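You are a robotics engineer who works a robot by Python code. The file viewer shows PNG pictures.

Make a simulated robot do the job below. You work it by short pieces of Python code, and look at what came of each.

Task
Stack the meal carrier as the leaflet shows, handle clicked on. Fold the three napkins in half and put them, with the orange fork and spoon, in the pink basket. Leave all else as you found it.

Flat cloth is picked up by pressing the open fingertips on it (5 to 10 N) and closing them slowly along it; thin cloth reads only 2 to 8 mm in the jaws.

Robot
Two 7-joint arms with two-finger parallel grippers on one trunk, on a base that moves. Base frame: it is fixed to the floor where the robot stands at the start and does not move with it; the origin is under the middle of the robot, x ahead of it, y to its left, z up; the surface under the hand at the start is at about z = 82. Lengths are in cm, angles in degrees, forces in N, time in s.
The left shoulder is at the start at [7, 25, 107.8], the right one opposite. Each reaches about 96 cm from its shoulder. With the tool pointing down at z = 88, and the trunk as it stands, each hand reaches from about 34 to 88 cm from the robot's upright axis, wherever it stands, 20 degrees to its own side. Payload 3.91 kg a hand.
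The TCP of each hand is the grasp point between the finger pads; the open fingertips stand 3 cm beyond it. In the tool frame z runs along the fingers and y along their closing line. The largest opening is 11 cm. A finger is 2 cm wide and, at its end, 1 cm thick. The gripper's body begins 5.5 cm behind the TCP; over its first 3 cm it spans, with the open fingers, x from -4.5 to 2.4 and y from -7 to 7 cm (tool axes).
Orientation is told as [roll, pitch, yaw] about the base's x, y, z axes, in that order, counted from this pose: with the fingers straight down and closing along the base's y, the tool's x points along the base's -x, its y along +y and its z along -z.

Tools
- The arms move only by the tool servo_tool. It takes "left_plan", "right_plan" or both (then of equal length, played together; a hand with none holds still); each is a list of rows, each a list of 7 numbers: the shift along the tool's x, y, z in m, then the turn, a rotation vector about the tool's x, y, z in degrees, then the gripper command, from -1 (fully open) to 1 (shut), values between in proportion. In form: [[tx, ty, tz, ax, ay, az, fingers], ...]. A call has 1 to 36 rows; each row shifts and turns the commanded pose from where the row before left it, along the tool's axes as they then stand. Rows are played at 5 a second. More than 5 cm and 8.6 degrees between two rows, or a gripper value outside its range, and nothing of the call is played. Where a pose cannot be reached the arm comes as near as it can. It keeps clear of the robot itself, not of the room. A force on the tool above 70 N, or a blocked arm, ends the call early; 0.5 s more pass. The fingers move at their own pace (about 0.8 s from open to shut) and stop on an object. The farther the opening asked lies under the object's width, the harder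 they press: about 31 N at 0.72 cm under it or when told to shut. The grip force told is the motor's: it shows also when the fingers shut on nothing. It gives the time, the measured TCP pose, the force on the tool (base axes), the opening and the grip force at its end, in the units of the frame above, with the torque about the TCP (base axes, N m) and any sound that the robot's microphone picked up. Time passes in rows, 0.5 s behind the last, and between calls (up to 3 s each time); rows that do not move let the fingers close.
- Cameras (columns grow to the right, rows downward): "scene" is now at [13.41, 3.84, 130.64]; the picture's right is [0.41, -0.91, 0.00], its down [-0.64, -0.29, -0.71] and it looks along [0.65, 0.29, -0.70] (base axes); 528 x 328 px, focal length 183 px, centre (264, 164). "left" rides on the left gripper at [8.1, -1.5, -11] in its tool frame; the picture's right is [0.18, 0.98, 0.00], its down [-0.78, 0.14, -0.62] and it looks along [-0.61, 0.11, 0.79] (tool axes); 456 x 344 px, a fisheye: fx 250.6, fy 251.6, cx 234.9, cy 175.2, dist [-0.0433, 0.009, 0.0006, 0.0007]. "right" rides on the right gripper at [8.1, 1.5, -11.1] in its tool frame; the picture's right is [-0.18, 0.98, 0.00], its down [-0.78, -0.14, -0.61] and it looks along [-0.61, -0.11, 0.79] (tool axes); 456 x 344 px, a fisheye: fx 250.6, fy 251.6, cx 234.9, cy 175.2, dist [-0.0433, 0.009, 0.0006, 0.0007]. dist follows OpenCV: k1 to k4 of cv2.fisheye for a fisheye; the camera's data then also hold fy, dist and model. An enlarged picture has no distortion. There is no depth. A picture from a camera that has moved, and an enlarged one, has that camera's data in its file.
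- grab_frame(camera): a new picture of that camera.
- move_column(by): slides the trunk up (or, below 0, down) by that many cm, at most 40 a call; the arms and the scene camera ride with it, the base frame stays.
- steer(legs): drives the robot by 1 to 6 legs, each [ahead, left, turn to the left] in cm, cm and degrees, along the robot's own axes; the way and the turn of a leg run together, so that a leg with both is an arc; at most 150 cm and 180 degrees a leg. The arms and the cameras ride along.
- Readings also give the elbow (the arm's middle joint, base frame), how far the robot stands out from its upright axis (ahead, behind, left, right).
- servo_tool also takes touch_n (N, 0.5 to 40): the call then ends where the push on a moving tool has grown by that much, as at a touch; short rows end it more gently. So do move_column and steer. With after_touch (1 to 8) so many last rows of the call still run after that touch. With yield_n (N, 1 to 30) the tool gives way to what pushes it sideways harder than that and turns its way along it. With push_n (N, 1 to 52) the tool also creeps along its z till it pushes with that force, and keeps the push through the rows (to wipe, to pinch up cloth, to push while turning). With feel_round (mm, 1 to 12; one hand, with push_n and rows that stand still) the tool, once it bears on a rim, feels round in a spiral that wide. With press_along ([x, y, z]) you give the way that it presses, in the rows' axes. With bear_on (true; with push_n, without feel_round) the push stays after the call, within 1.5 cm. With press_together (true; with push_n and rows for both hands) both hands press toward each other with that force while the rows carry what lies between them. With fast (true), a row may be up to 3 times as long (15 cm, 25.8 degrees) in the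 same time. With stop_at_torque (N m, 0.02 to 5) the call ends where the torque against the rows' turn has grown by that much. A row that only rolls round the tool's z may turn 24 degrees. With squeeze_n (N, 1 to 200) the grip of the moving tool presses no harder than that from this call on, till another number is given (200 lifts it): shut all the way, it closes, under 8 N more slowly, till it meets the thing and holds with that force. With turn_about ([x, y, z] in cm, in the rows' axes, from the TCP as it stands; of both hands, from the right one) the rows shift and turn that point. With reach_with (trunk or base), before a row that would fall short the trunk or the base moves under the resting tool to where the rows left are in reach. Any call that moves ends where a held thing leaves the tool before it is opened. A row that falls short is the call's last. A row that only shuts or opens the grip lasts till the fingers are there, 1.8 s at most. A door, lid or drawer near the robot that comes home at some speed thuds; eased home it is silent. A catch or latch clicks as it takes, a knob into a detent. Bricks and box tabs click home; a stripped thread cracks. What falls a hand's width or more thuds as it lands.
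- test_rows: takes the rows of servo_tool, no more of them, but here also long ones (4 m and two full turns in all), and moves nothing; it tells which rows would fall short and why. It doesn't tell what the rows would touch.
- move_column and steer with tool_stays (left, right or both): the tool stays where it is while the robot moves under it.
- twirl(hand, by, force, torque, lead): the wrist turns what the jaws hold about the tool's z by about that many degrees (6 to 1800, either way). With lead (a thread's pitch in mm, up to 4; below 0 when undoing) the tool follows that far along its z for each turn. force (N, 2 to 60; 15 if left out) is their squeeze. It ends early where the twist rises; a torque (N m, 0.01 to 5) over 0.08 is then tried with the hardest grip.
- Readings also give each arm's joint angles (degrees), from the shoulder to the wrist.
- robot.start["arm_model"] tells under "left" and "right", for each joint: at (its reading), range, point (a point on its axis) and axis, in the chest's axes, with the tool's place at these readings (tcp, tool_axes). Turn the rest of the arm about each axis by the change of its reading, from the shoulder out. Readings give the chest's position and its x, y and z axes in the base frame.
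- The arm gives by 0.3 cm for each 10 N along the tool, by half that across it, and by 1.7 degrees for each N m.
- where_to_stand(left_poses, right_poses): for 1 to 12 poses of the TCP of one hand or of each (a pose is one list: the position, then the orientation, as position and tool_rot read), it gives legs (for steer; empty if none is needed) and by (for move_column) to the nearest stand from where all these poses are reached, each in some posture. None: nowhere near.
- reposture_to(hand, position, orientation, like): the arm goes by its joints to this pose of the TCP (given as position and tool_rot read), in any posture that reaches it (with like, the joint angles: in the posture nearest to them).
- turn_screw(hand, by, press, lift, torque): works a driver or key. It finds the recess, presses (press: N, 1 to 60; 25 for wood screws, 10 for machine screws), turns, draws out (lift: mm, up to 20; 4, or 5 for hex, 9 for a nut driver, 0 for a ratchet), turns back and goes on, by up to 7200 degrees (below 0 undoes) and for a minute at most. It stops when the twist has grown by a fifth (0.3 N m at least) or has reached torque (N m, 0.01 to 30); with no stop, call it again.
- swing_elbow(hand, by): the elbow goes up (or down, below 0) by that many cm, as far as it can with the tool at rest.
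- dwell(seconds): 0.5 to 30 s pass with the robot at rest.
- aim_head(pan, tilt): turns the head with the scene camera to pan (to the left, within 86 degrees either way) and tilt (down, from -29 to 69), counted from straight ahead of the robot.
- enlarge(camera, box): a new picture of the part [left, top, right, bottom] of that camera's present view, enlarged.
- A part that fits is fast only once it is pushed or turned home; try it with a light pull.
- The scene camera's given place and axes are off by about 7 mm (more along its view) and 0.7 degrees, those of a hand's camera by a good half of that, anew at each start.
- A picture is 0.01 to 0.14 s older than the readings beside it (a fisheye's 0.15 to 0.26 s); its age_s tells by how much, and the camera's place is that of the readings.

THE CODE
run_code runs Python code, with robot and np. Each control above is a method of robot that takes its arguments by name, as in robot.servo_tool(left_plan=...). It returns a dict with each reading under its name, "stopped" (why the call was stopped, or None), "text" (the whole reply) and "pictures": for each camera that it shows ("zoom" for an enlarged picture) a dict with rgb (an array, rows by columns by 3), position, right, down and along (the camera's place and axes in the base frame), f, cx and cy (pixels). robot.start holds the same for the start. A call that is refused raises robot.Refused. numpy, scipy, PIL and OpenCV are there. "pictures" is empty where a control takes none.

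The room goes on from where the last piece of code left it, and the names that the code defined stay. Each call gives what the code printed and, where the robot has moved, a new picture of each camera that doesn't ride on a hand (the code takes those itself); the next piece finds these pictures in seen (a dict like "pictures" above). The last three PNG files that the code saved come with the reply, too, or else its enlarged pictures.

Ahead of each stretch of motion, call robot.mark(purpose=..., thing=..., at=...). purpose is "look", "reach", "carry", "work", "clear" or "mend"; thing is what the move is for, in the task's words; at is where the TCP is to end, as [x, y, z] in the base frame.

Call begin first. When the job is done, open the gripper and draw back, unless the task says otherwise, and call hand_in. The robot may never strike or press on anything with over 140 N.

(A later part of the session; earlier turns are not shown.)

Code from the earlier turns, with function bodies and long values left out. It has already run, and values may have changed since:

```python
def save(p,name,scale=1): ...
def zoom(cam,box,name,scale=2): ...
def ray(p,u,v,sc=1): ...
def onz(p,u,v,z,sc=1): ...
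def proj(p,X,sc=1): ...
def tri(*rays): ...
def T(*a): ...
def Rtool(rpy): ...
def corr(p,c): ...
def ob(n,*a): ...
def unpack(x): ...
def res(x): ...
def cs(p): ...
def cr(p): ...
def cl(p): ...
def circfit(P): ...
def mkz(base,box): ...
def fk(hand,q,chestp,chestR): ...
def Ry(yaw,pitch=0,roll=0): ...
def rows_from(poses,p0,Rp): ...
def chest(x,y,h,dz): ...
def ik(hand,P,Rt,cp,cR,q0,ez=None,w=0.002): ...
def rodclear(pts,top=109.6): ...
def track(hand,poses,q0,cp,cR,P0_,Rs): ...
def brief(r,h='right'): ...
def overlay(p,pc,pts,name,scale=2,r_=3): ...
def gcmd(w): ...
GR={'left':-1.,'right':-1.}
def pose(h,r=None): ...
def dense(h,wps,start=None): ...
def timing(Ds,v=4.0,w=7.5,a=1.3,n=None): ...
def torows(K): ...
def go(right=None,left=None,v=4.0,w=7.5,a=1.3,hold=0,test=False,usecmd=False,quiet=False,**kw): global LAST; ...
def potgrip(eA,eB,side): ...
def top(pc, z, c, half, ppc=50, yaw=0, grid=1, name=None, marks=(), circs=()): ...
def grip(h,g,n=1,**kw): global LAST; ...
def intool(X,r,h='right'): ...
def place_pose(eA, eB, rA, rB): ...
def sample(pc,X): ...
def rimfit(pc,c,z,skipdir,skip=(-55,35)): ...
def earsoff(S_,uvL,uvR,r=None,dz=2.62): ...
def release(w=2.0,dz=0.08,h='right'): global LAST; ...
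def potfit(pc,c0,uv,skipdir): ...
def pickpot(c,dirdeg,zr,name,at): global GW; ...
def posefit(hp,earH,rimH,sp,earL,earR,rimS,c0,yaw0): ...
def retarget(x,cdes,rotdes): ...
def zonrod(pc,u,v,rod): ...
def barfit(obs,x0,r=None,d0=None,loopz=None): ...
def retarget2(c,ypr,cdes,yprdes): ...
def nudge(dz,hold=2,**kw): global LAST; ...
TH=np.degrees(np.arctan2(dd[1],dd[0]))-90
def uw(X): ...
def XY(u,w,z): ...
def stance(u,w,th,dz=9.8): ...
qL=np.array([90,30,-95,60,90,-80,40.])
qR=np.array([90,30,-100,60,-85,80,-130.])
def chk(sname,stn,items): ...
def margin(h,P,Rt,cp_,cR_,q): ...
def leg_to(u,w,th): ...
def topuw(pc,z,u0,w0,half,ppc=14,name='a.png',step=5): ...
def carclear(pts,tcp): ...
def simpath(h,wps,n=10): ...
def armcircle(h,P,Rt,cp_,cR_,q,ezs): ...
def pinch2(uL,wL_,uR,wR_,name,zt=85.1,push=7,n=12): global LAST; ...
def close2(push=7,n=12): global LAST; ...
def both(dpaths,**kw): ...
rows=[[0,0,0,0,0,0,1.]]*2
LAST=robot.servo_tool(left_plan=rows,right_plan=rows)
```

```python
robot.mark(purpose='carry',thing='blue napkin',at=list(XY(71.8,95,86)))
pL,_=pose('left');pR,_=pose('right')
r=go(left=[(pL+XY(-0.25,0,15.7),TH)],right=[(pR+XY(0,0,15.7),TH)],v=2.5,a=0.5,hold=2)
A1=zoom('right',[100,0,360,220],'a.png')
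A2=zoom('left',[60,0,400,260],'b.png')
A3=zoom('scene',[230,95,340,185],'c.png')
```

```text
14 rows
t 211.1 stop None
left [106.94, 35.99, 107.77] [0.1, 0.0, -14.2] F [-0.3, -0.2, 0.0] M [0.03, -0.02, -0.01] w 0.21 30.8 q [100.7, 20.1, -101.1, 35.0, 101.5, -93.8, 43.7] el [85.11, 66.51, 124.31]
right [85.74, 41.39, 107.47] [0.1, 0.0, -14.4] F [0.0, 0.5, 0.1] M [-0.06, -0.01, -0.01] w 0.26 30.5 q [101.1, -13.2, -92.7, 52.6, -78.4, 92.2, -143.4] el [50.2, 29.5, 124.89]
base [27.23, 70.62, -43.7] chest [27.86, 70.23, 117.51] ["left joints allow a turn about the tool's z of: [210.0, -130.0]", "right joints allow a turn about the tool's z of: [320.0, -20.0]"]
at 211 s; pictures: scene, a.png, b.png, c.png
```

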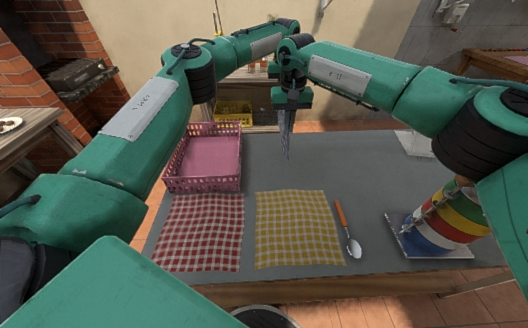

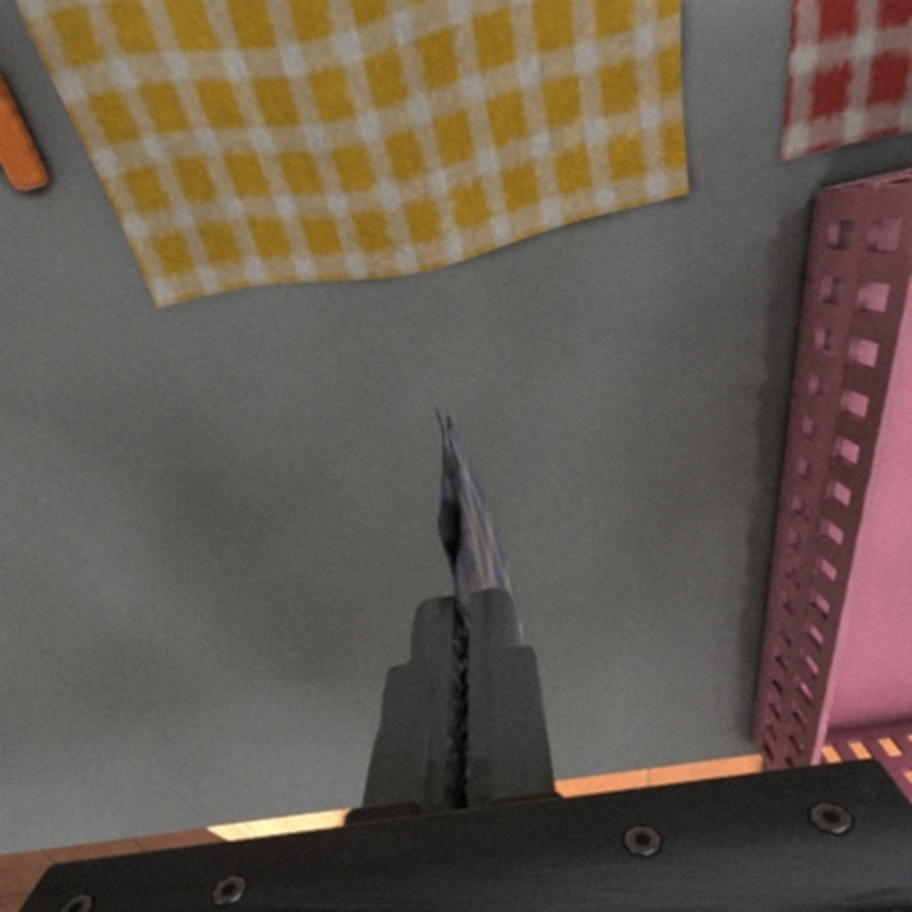

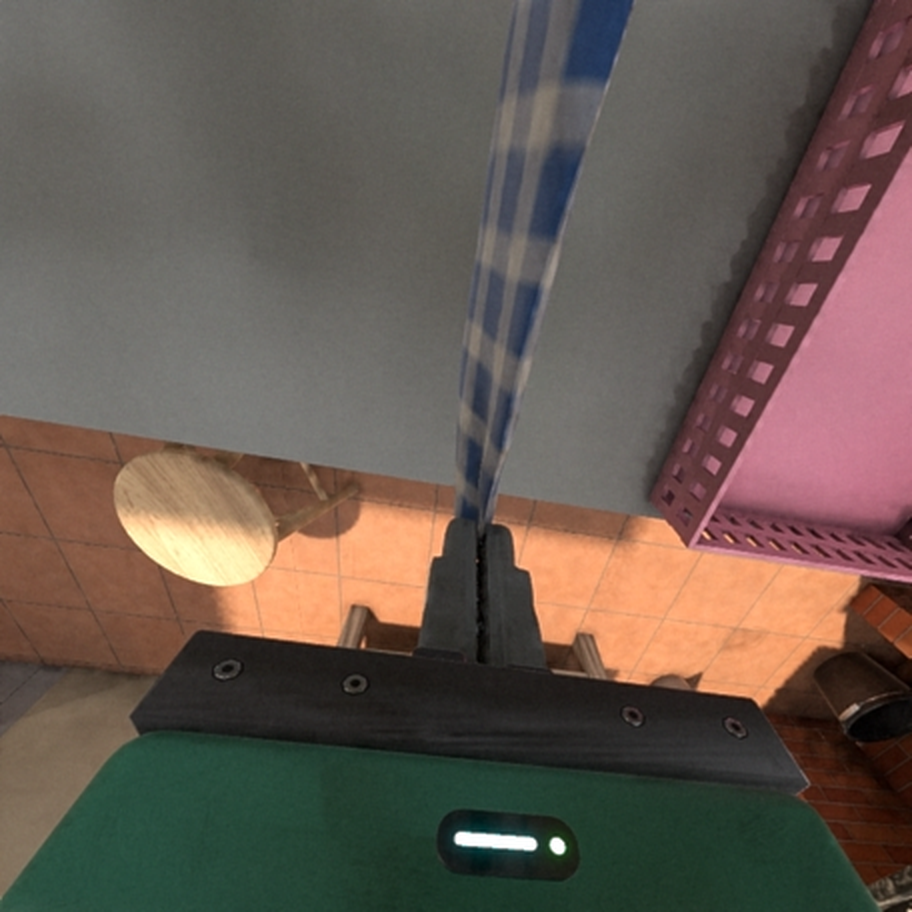

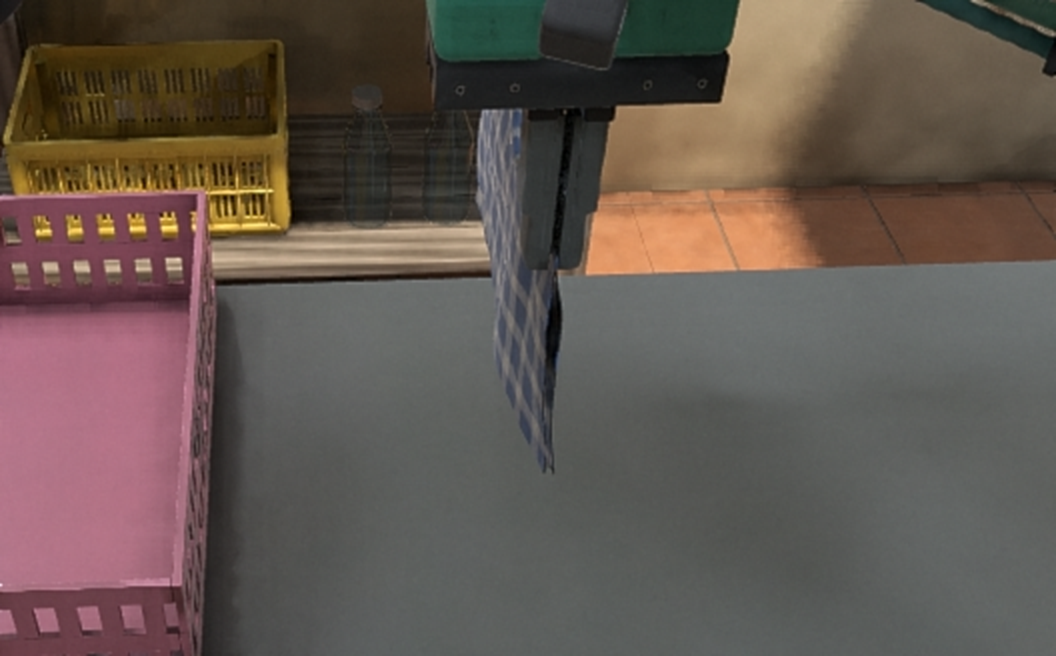

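```python
for a_,b_ in(((437,409),(553,474)),((449,415),(544,473))):
    X,e_=T((cr(A1),*a_),(cs(A3),*b_));print(uw(X),e_)
print(uw(pose('left')[0]),uw(pose('right')[0]))
for u,wb,th in((9,92,-21),(9,94,-21),(9,96,-23),(9,98,-25),(9,100,-27)):
    c_,R_=stance(u,wb,th)
    print(wb,th,'L',[np.round(margin('left',XY(a,w,z),Ry(TH),c_,R_,qL),0).tolist() for a,w,z in((93.6,82,107.5),(93.6,96,86),(63.9,59.7,85.3))],'R',[np.round(margin('right',XY(a,w,z),Ry(TH),c_,R_,qR),0).tolist() for a,w,z in((71.6,82,107.5),(71.6,96,86),(71.6,98,96),(41.8,60,85))])
```

```text
[69.87 60.49 93.72] [0.07, 0.07]
[70.2  60.86 93.48] [0.07, 0.07]
[ 94.8   61.2  107.77] [ 72.92  61.22 107.47]
92 -21 L [[0.0, 30.0, 20.0], [0.0, 52.0, 45.0], [0.0, 21.0, 63.0]] R [[0.0, 19.0, 63.0], [0.0, 0.0, 45.0], [1.0, 0.0, 49.0], [0.0, 70.0, 126.0]]
94 -21 L [[0.0, 22.0, 6.0], [0.0, 49.0, 43.0], [0.0, 18.0, 58.0]] R [[0.0, 21.0, 64.0], [0.0, 2.0, 47.0], [0.0, 0.0, 48.0], [0.0, 73.0, 125.0]]
96 -23 L [[0.0, 23.0, 6.0], [0.0, 51.0, 44.0], [0.0, 18.0, 55.0]] R [[0.0, 20.0, 62.0], [0.0, 1.0, 47.0], [0.0, 0.0, 48.0], [0.0, 72.0, 123.0]]
98 -25 L [[0.0, 23.0, 6.0], [0.0, 52.0, 45.0], [0.0, 17.0, 53.0]] R [[0.0, 19.0, 61.0], [0.0, 1.0, 46.0], [0.0, 0.0, 48.0], [0.0, 72.0, 121.0]]
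100 -27 L [[0.0, 24.0, 6.0], [0.0, 53.0, 46.0], [0.0, 16.0, 50.0]] R [[0.0, 18.0, 59.0], [0.0, 1.0, 46.0], [0.0, 0.0, 48.0], [0.0, 71.0, 118.0]]
at 211 s; pictures: none, as the robot has not moved
```

```python
lg=leg_to(8.9,95.5,-24);print(lg)
r=robot.steer(legs=[lg]);LAST=r;brief(r,'both');print(uw([*r['robot x, y, heading'][:2],0]),r['robot x, y, heading'][2]-TH)
print(uw(pose('left')[0]),uw(pose('right')[0]))
A3=zoom('scene',[170,70,380,270],'c.png')
A1=zoom('right',[60,0,400,260],'a.png')
A2=zoom('left',[60,0,400,260],'b.png')
```

```text
[-9.25944985785189, 18.13147684489154, 5.455084167403754]
t 213.4 stop None
left [114.71, 63.58, 107.78] [0.1, 0.0, -8.5] F [-0.3, 0.0, 0.0] M [0.0, -0.01, -0.04] w 0.21 30.9 q [100.7, 20.0, -101.1, 35.0, 101.5, -93.8, 43.7] el [89.92, 91.81, 124.3]
right [93.09, 66.86, 107.48] [0.3, 0.0, -8.8] F [-0.3, 0.1, 0.2] M [-0.02, -0.05, -0.01] w 0.26 30.9 q [101.0, -13.0, -92.6, 52.6, -78.3, 92.2, -143.4] el [58.89, 51.51, 124.8]
base [32.08, 90.48, -37.6] chest [32.64, 89.81, 117.5] []
[ 8.83 95.59  0.  ] -23.355084167403753
[ 95.54  89.85 107.78] [ 73.78  87.71 107.48]
at 214 s; pictures: scene, c.png, a.png, b.png
```

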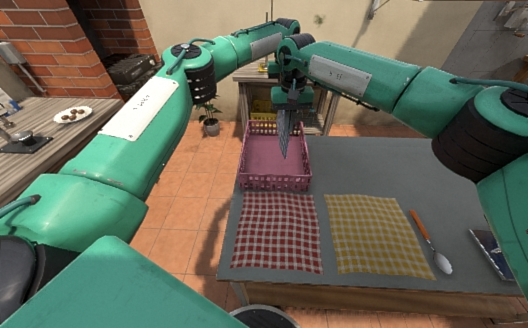

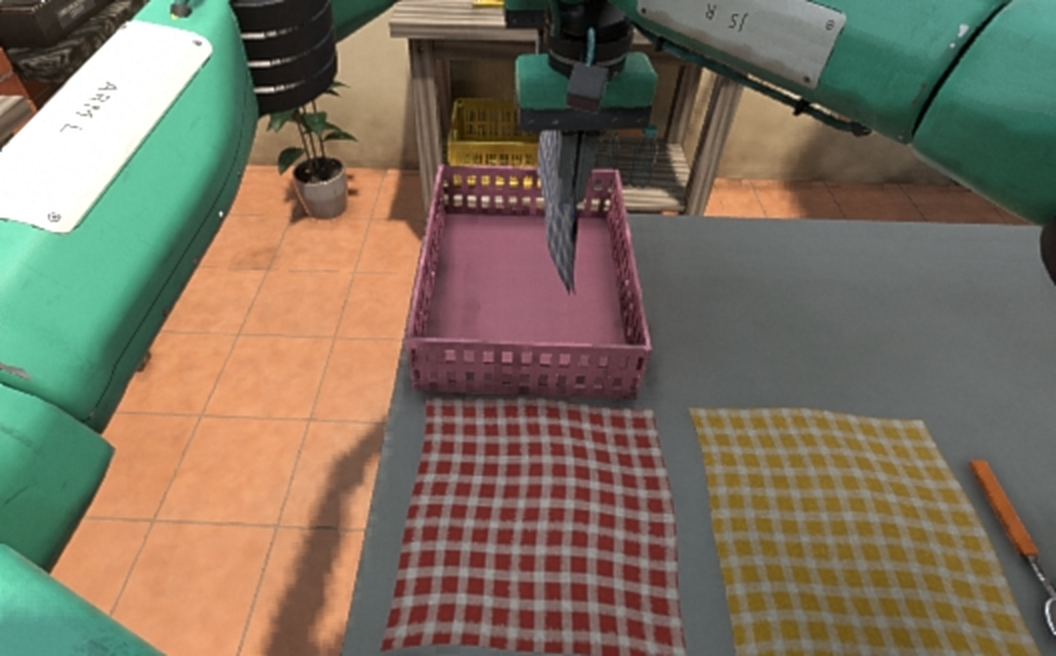

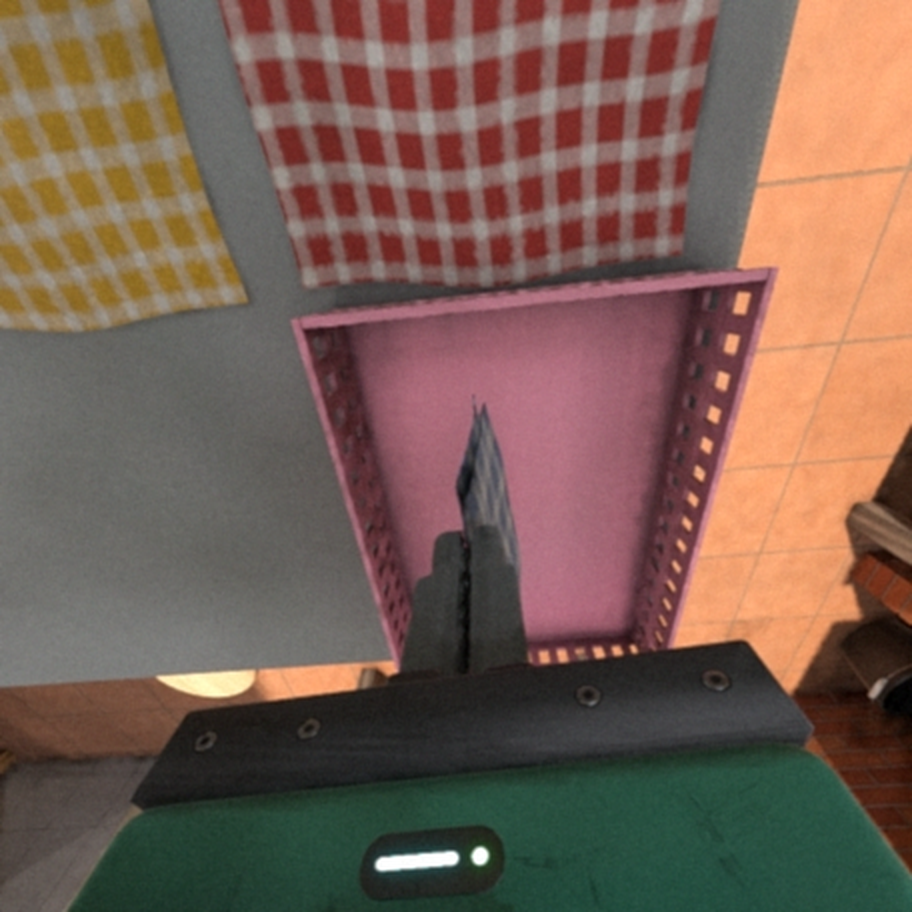

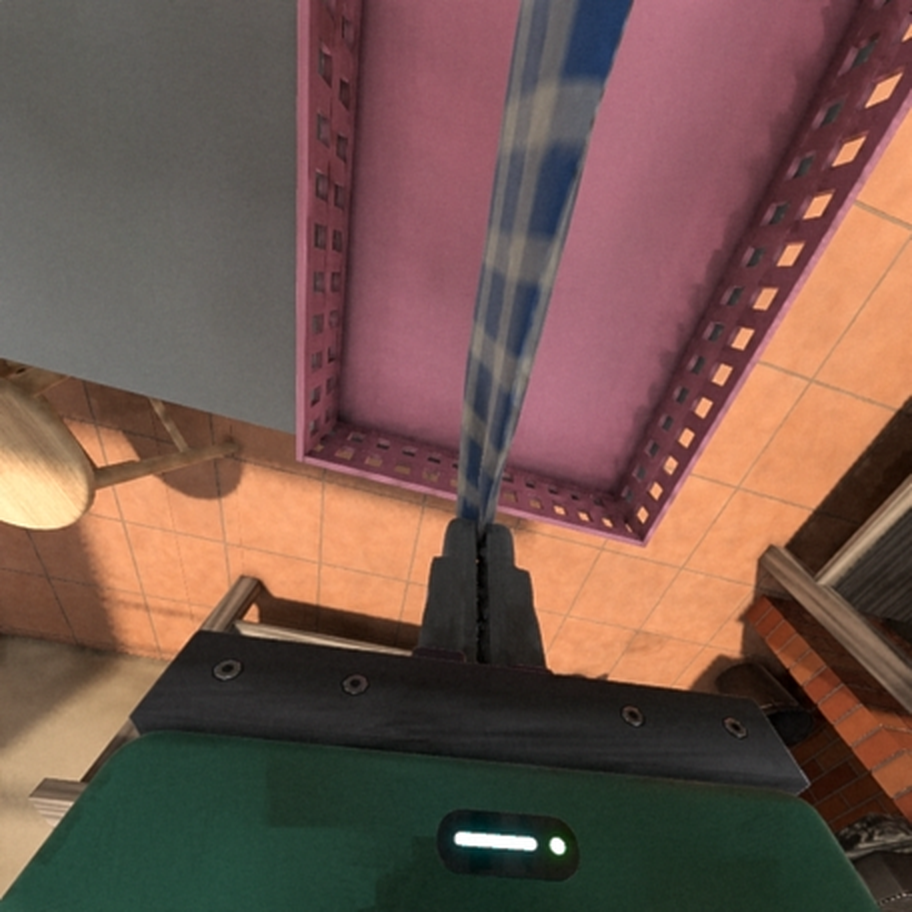

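```python
print('near rim outer',T((cr(A1),292,320),(cs(A3),651,346)),T((cr(A1),777,267),(cs(A3),405,338)))
print([uw(onz(cr(A1),u,v,90.5,2)) for u,v in((292,320),(777,267),(303,329),(767,279))])
print('far rim',[uw(onz(cl(A2),u,v,90.8,2)) for u,v in((297,461),(647,546))])
print('floor',[uw(onz(cl(A2),u,v,82.5,2)) for u,v in((338,418),(618,491))],[uw(onz(cr(A1),u,v,82.2,2)) for u,v in((352,330),(692,295))])
def laypath(w0,dz,uR=71.8,span=21.9,pre=()):
    pts=list(pre)+[(w0,98.2+dz),(w0+2.2,95.6+dz),(w0+6,93.2+dz),(w0+9.8,89.8+dz),(w0+12,87.2+dz),(w0+12.8,86.3+dz)]
    return [(XY(uR+span,w,z+.3),TH) for w,z in pts],[(XY(uR,w,z),TH) for w,z in pts]
wL,wR=laypath(81.8,0,pre=[(84,103)])
go(left=wL,right=wR,v=1.5,a=0.4,test=True)
```

```text
near rim outer (array([83.7 , 59.65, 90.84]), [0.17, 0.17]) (array([90.02, 84.75, 90.87]), [0.01, 0.01])
[array([66.45, 78.47, 90.5 ]), array([ 66.41, 104.5 ,  90.5 ]), array([66.9 , 78.93, 90.5 ]), array([ 66.87, 104.15,  90.5 ])]
far rim [array([100.32,  78.97,  90.8 ]), array([100.11, 105.26,  90.8 ])]
floor [array([99.49, 79.56, 82.5 ]), array([ 99.21, 104.84,  82.5 ])] [array([67.67, 79.56, 82.2 ]), array([ 67.72, 103.84,  82.2 ])]
25 rows every row is in reach
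at 216 s; pictures: scene
```

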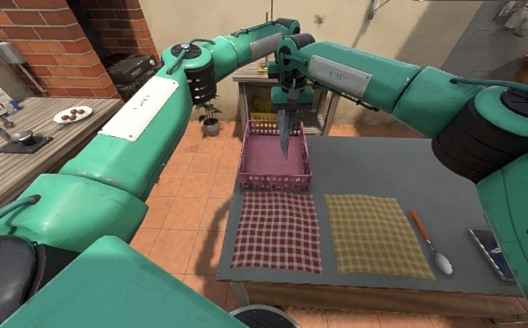

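```python
r=go(left=wL,right=wR,v=1.5,a=0.4,hold=1)
print(uw(pose('left')[0]),uw(pose('right')[0]))
A1=zoom('right',[60,0,400,260],'a.png')
A2=zoom('left',[60,0,400,260],'b.png')
A3=zoom('scene',[225,115,325,200],'c.png')
```

```text
26 rows
t 220.9 stop None
left [114.06, 68.63, 86.55] [0.2, 0.0, -14.1] F [-0.8, -0.4, 1.0] M [0.04, -0.04, -0.01] w 0.21 30.9 q [86.1, 29.3, -103.7, 48.7, 97.5, -76.0, 42.7] el [92.09, 97.71, 114.58]
right [92.82, 74.07, 86.36] [0.0, 0.1, -14.3] F [0.2, 0.2, 0.6] M [-0.04, 0.0, 0.0] w 0.26 30.6 q [83.8, -20.6, -102.6, 49.7, -87.8, 78.2, -132.8] el [60.81, 56.19, 113.09]
base [32.07, 90.47, -37.6] chest [32.64, 89.89, 117.49] ["left joints allow a turn about the tool's z of: [210.0, -130.0]", "right joints allow a turn about the tool's z of: [300.0, -30.0]"]
[93.67 94.59 86.55] [71.74 94.63 86.36]
at 221 s; pictures: scene, a.png, b.png, c.png
```

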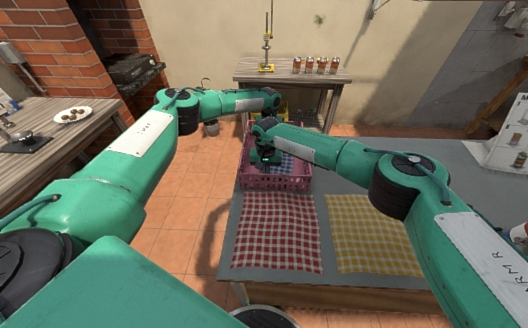

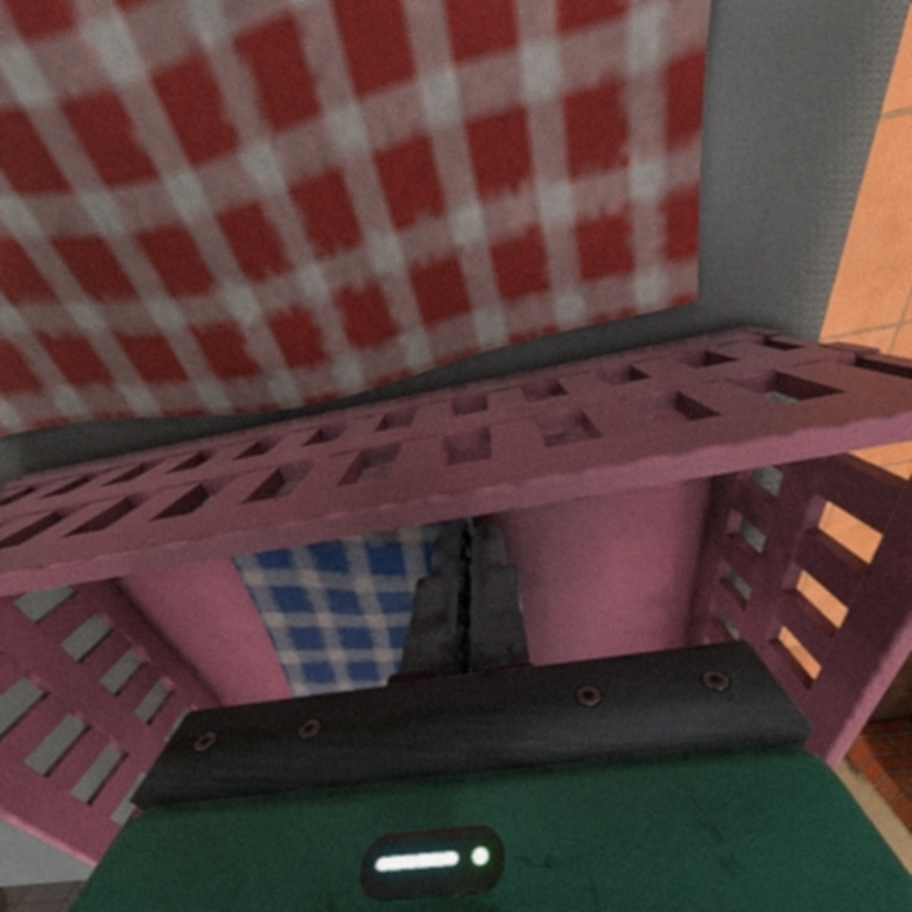

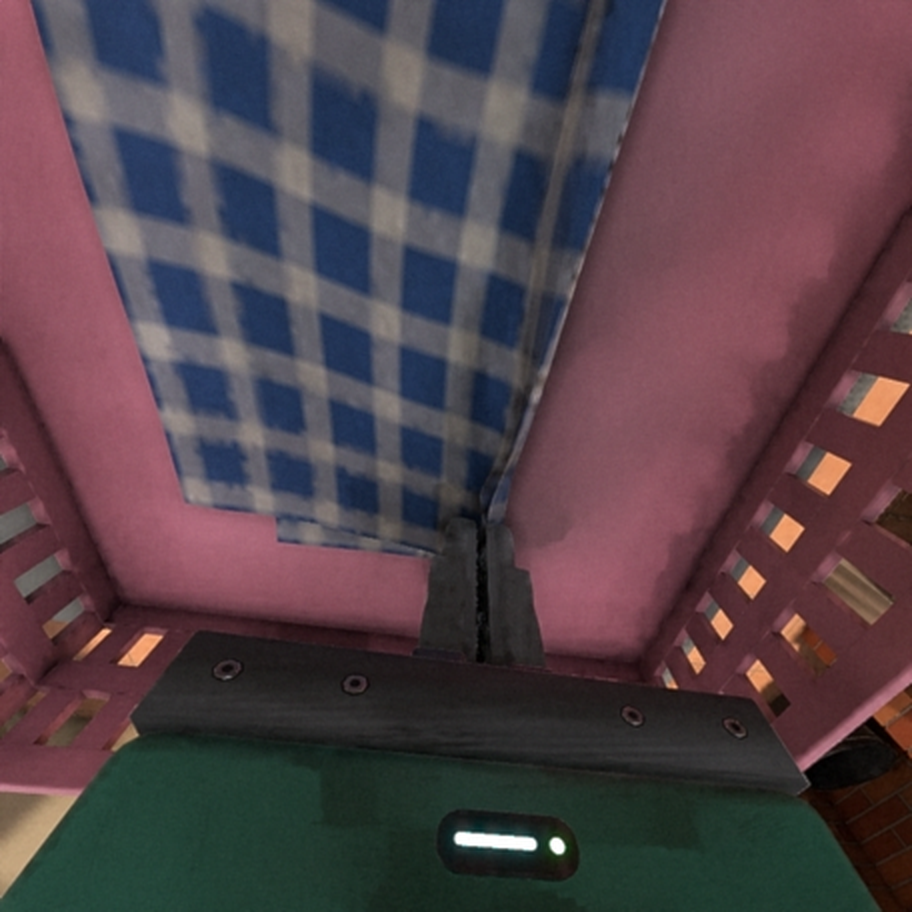

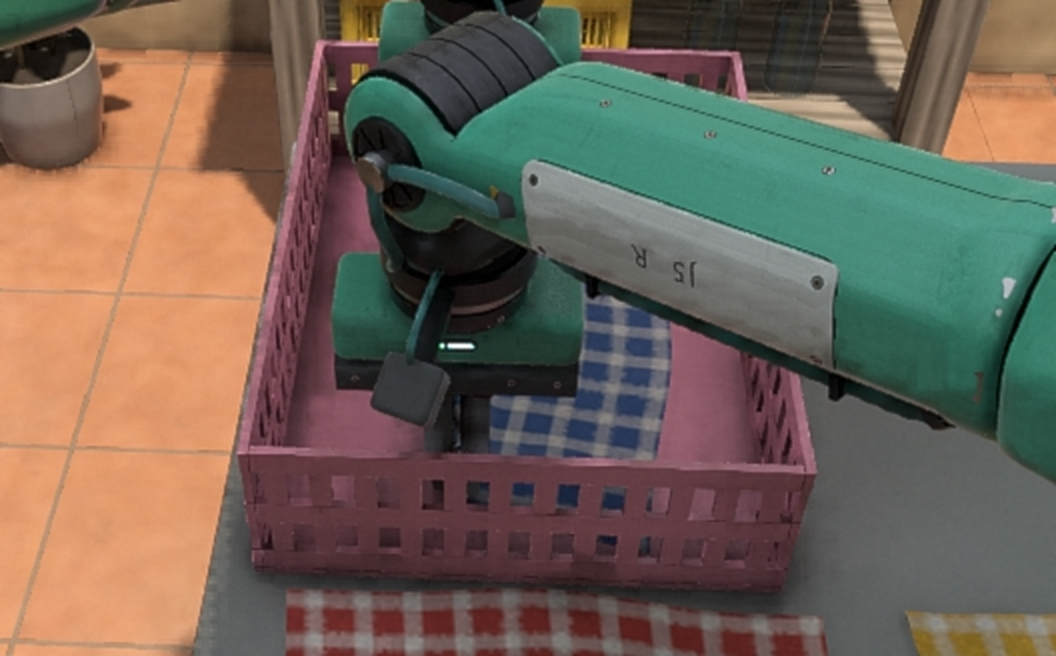

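```python
print([uw(onz(cl(A2),u,v,82.7,2)) for u,v in((186,503),(278,541),(440,556),(35,0),(665,0),(540,400))])
A4=zoom('left',[100,100,300,230],'a.png')
A5=zoom('left',[0,0,456,140],'b.png')
A6=zoom('right',[100,110,280,230],'c.png')
```

```text
[array([94.27, 83.68, 82.7 ]), array([95.4 , 86.92, 82.7 ]), array([95.04, 93.49, 82.7 ]), array([82.75, 83.45, 82.7 ]), array([80.43, 96.64, 82.7 ]), array([88.51, 96.06, 82.7 ])]
at 221 s; pictures: a.png, b.png, c.png
```

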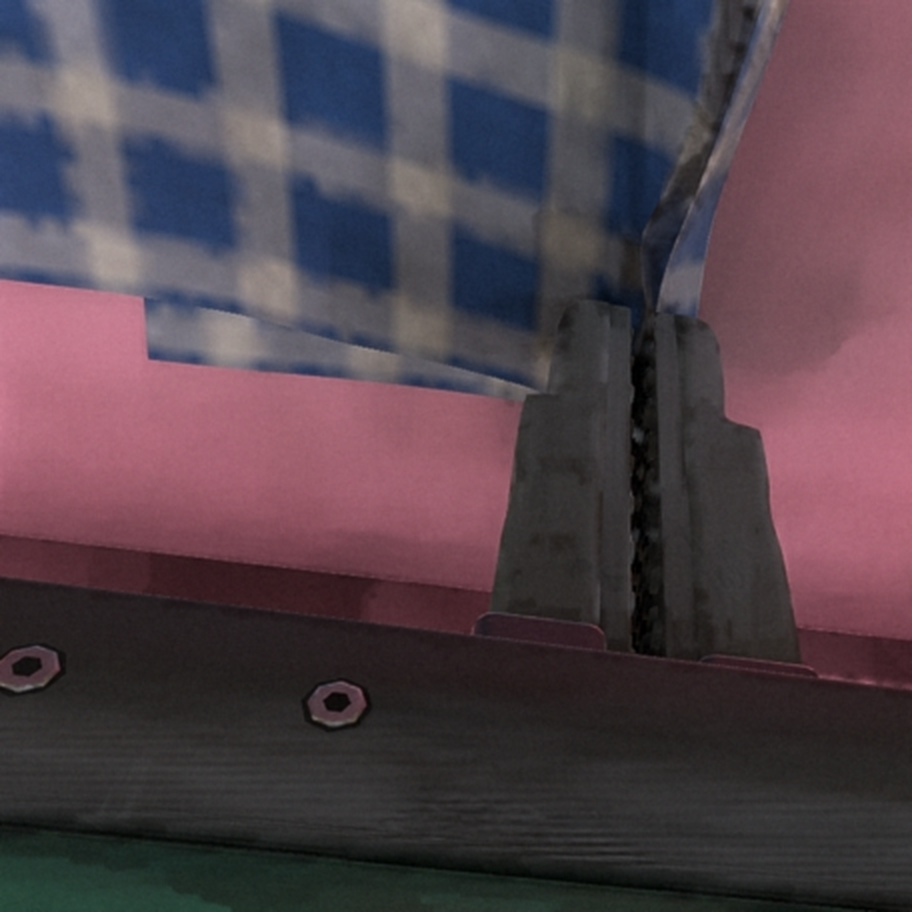

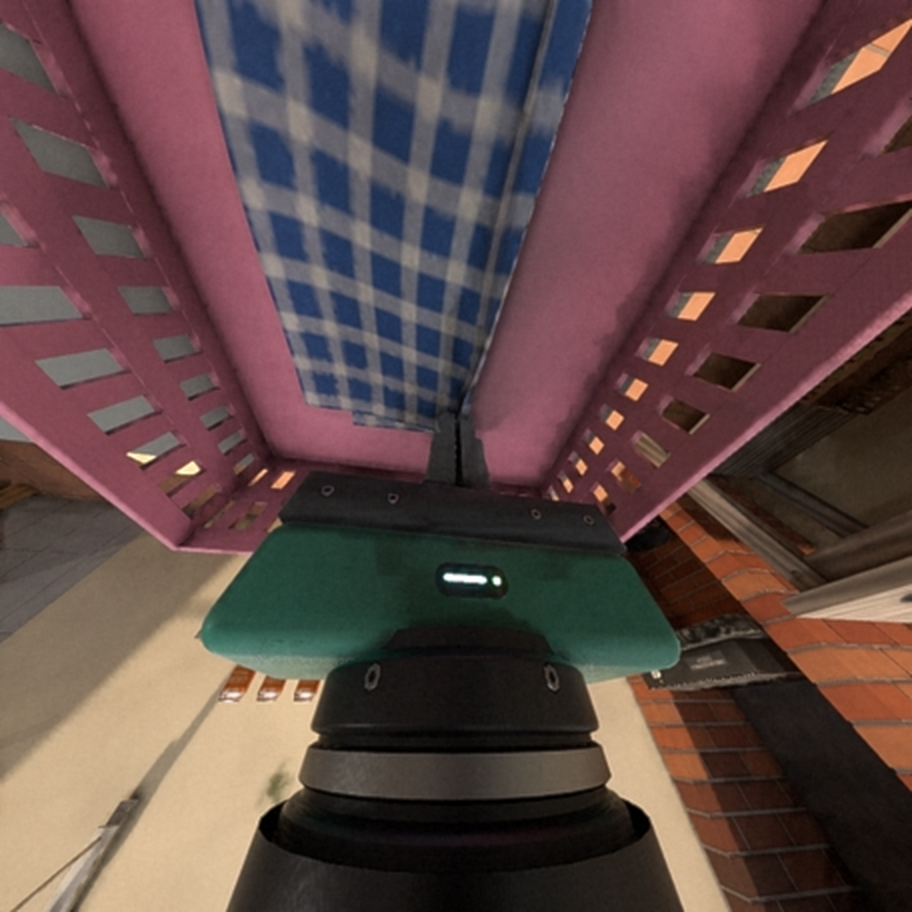

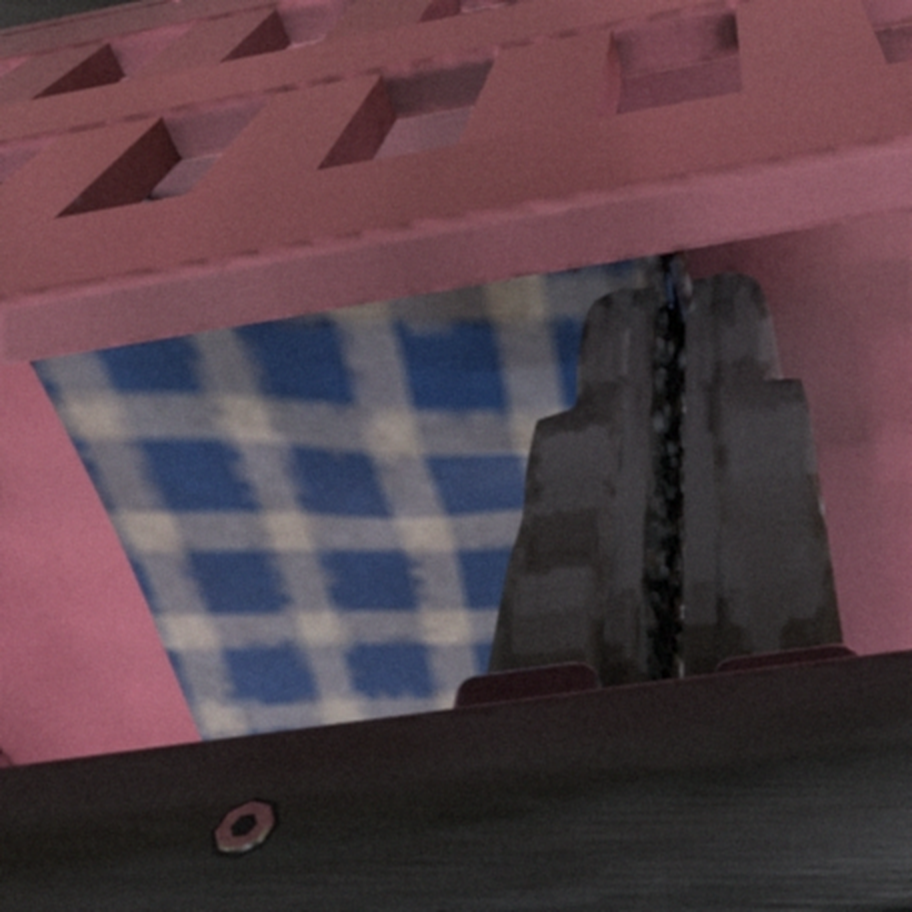

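```python
robot.mark(purpose='work',thing='blue napkin',at=list(XY(71.6,97.2,86.6)))
r=go(left=[(XY(93.6,97.2,86.9),TH)],right=[(XY(71.7,97.2,86.6),TH)],v=0.8,a=0.3,hold=1)
print(uw(pose('left')[0]),uw(pose('right')[0]))
A2=zoom('left',[60,0,400,260],'b.png')
A3=zoom('scene',[225,115,325,200],'c.png')
```

```text
7 rows
t 222.5 stop None
left [114.57, 71.19, 86.93] [-0.3, 0.0, -14.1] F [-0.4, -0.1, 0.0] M [0.01, -0.05, -0.01] w 0.21 31.1 q [86.5, 33.2, -103.3, 52.3, 97.1, -75.7, 42.3] el [92.59, 100.3, 115.0]
right [93.33, 76.29, 86.53] [-0.1, -0.1, -14.3] F [-0.1, 0.1, 0.6] M [0.0, -0.01, -0.01] w 0.26 31.2 q [75.6, -23.0, -88.2, 46.8, -105.1, 86.1, -133.4] el [60.5, 58.41, 108.7]
base [32.07, 90.47, -37.6] chest [32.63, 89.9, 117.55] ["left joints allow a turn about the tool's z of: [210.0, -130.0]", "right joints allow a turn about the tool's z of: [300.0, -30.0]"]
[93.53 97.19 86.93] [71.69 96.91 86.53]
at 222 s; pictures: scene, b.png, c.png
```

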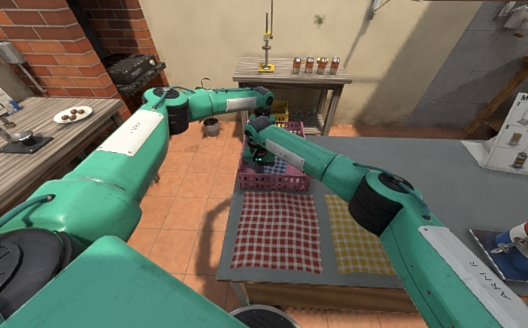

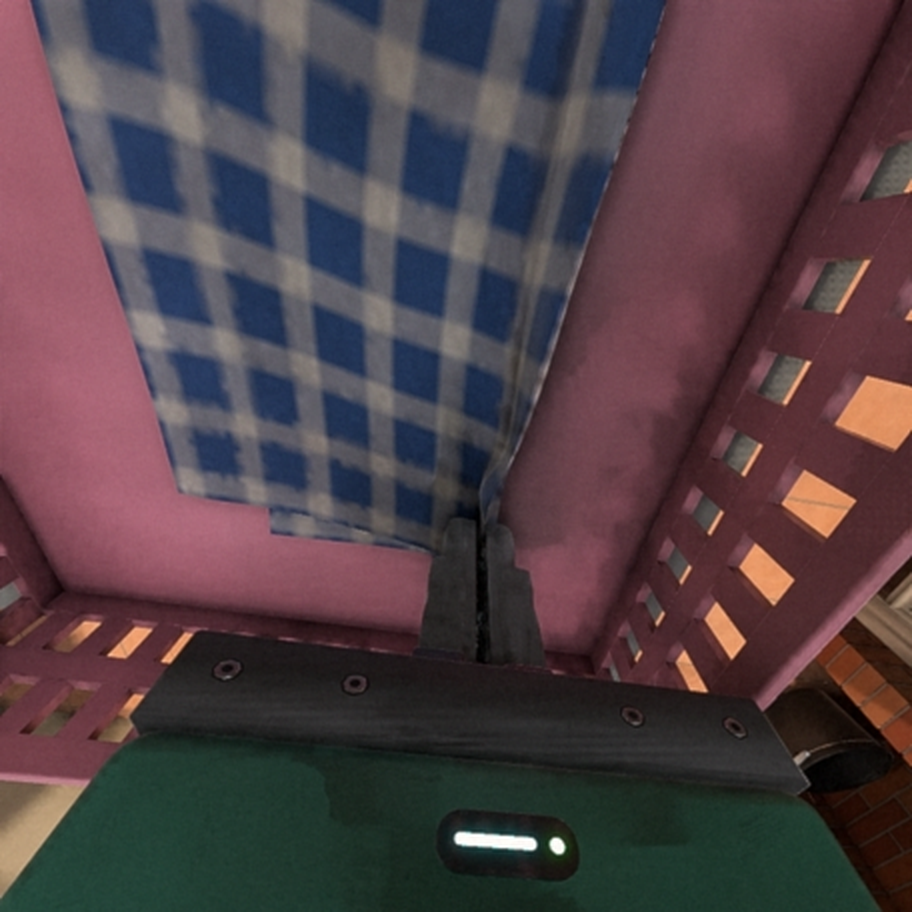

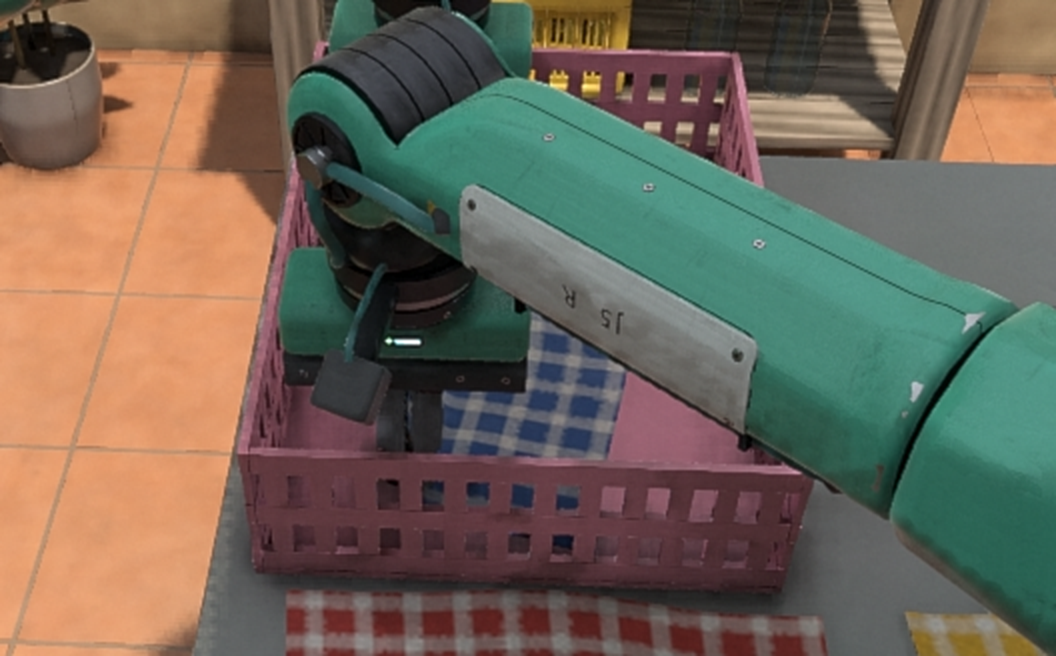

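```python
robot.mark(purpose='mend',thing='blue napkin',at=list(XY(71.8,96.2,86.9)))
def two(pts,uR=71.8,span=21.9):
    return dict(left=[(XY(uR+span,w,z+.3),TH) for w,z in pts],right=[(XY(uR,w,z),TH) for w,z in pts])
r=go(**two([(94,91),(87.5,97.3),(83.5,98.4),(81.0,98.2)]),v=1.6,a=0.4,hold=2)
A2=zoom('left',[60,0,400,260],'b.png')
A3=zoom('scene',[235,105,335,190],'c.png')
```

```text
20 rows
t 227.1 stop None
left [110.75, 55.38, 98.43] [0.1, -0.1, -14.7] F [-0.6, -0.1, 0.0] M [0.01, -0.05, -0.01] w 0.21 31.2 q [92.3, 9.3, -99.3, 26.4, 98.7, -87.8, 40.0] el [87.11, 84.7, 118.79]
right [89.49, 60.78, 98.15] [0.0, -0.2, -14.3] F [0.0, 0.1, 0.3] M [0.0, -0.01, 0.0] w 0.26 30.7 q [84.2, -2.5, -80.8, 65.9, -99.5, 95.9, -136.2] el [55.9, 44.6, 113.9]
base [32.07, 90.47, -37.6] chest [32.61, 89.75, 117.5] ["left joints allow a turn about the tool's z of: [210.0, -130.0]", "right joints allow a turn about the tool's z of: [320.0, -30.0]"]
at 227 s; pictures: scene, b.png, c.png
```

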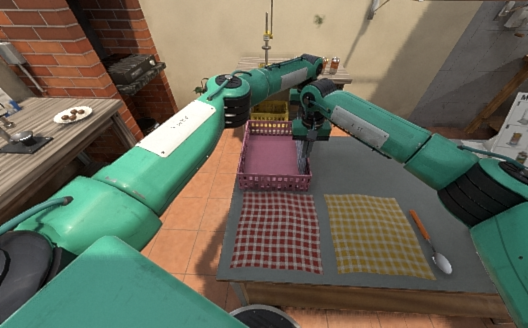

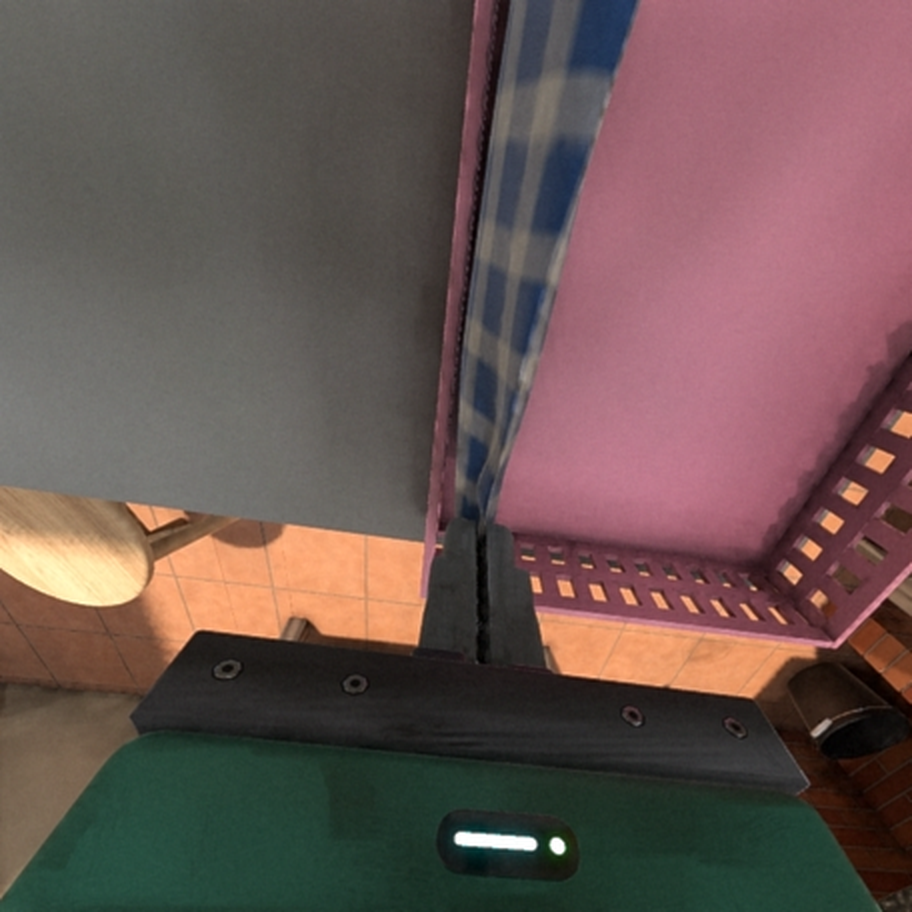

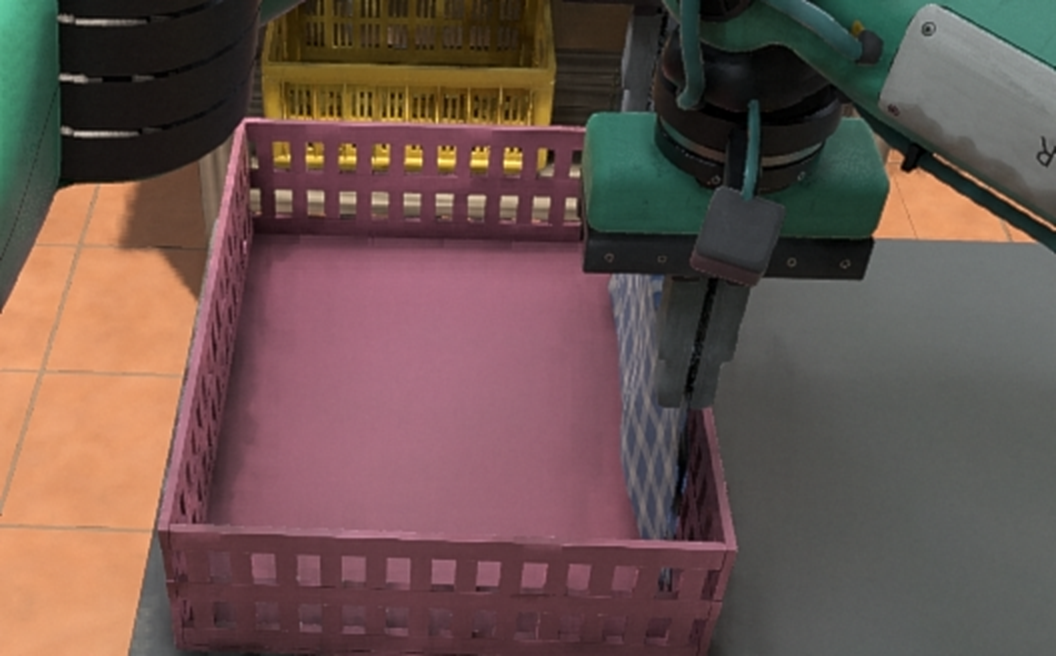

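```python
LAY=[(82.4,96.0),(86.0,93.2),(89.7,90.7),(92.5,89.0),(94.7,87.8),(96.3,87.0)]
r=go(**two(LAY),v=1.3,a=0.4,hold=1)
A2=zoom('left',[60,0,400,260],'b.png')
A3=zoom('scene',[225,115,325,200],'c.png')
A1=zoom('right',[60,0,400,260],'a.png')
```

```text
19 rows
t 232.1 stop None
left [114.45, 70.31, 87.29] [0.1, -0.2, -14.2] F [-0.6, 0.0, -0.3] M [0.0, -0.06, -0.01] w 0.21 30.6 q [86.8, 32.0, -103.1, 51.5, 96.8, -76.4, 42.7] el [92.41, 99.49, 114.99]
right [93.29, 75.74, 87.06] [-0.1, 0.1, -14.3] F [0.1, 0.4, 0.1] M [-0.05, 0.02, 0.0] w 0.26 31.0 q [76.4, -22.3, -88.0, 47.6, -104.3, 86.7, -133.4] el [60.49, 57.79, 108.98]
base [32.07, 90.47, -37.6] chest [32.65, 89.87, 117.45] ["left joints allow a turn about the tool's z of: [210.0, -130.0]", "right joints allow a turn about the tool's z of: [140.0, -30.0]"]
at 232 s; pictures: scene, b.png, c.png, a.png
```

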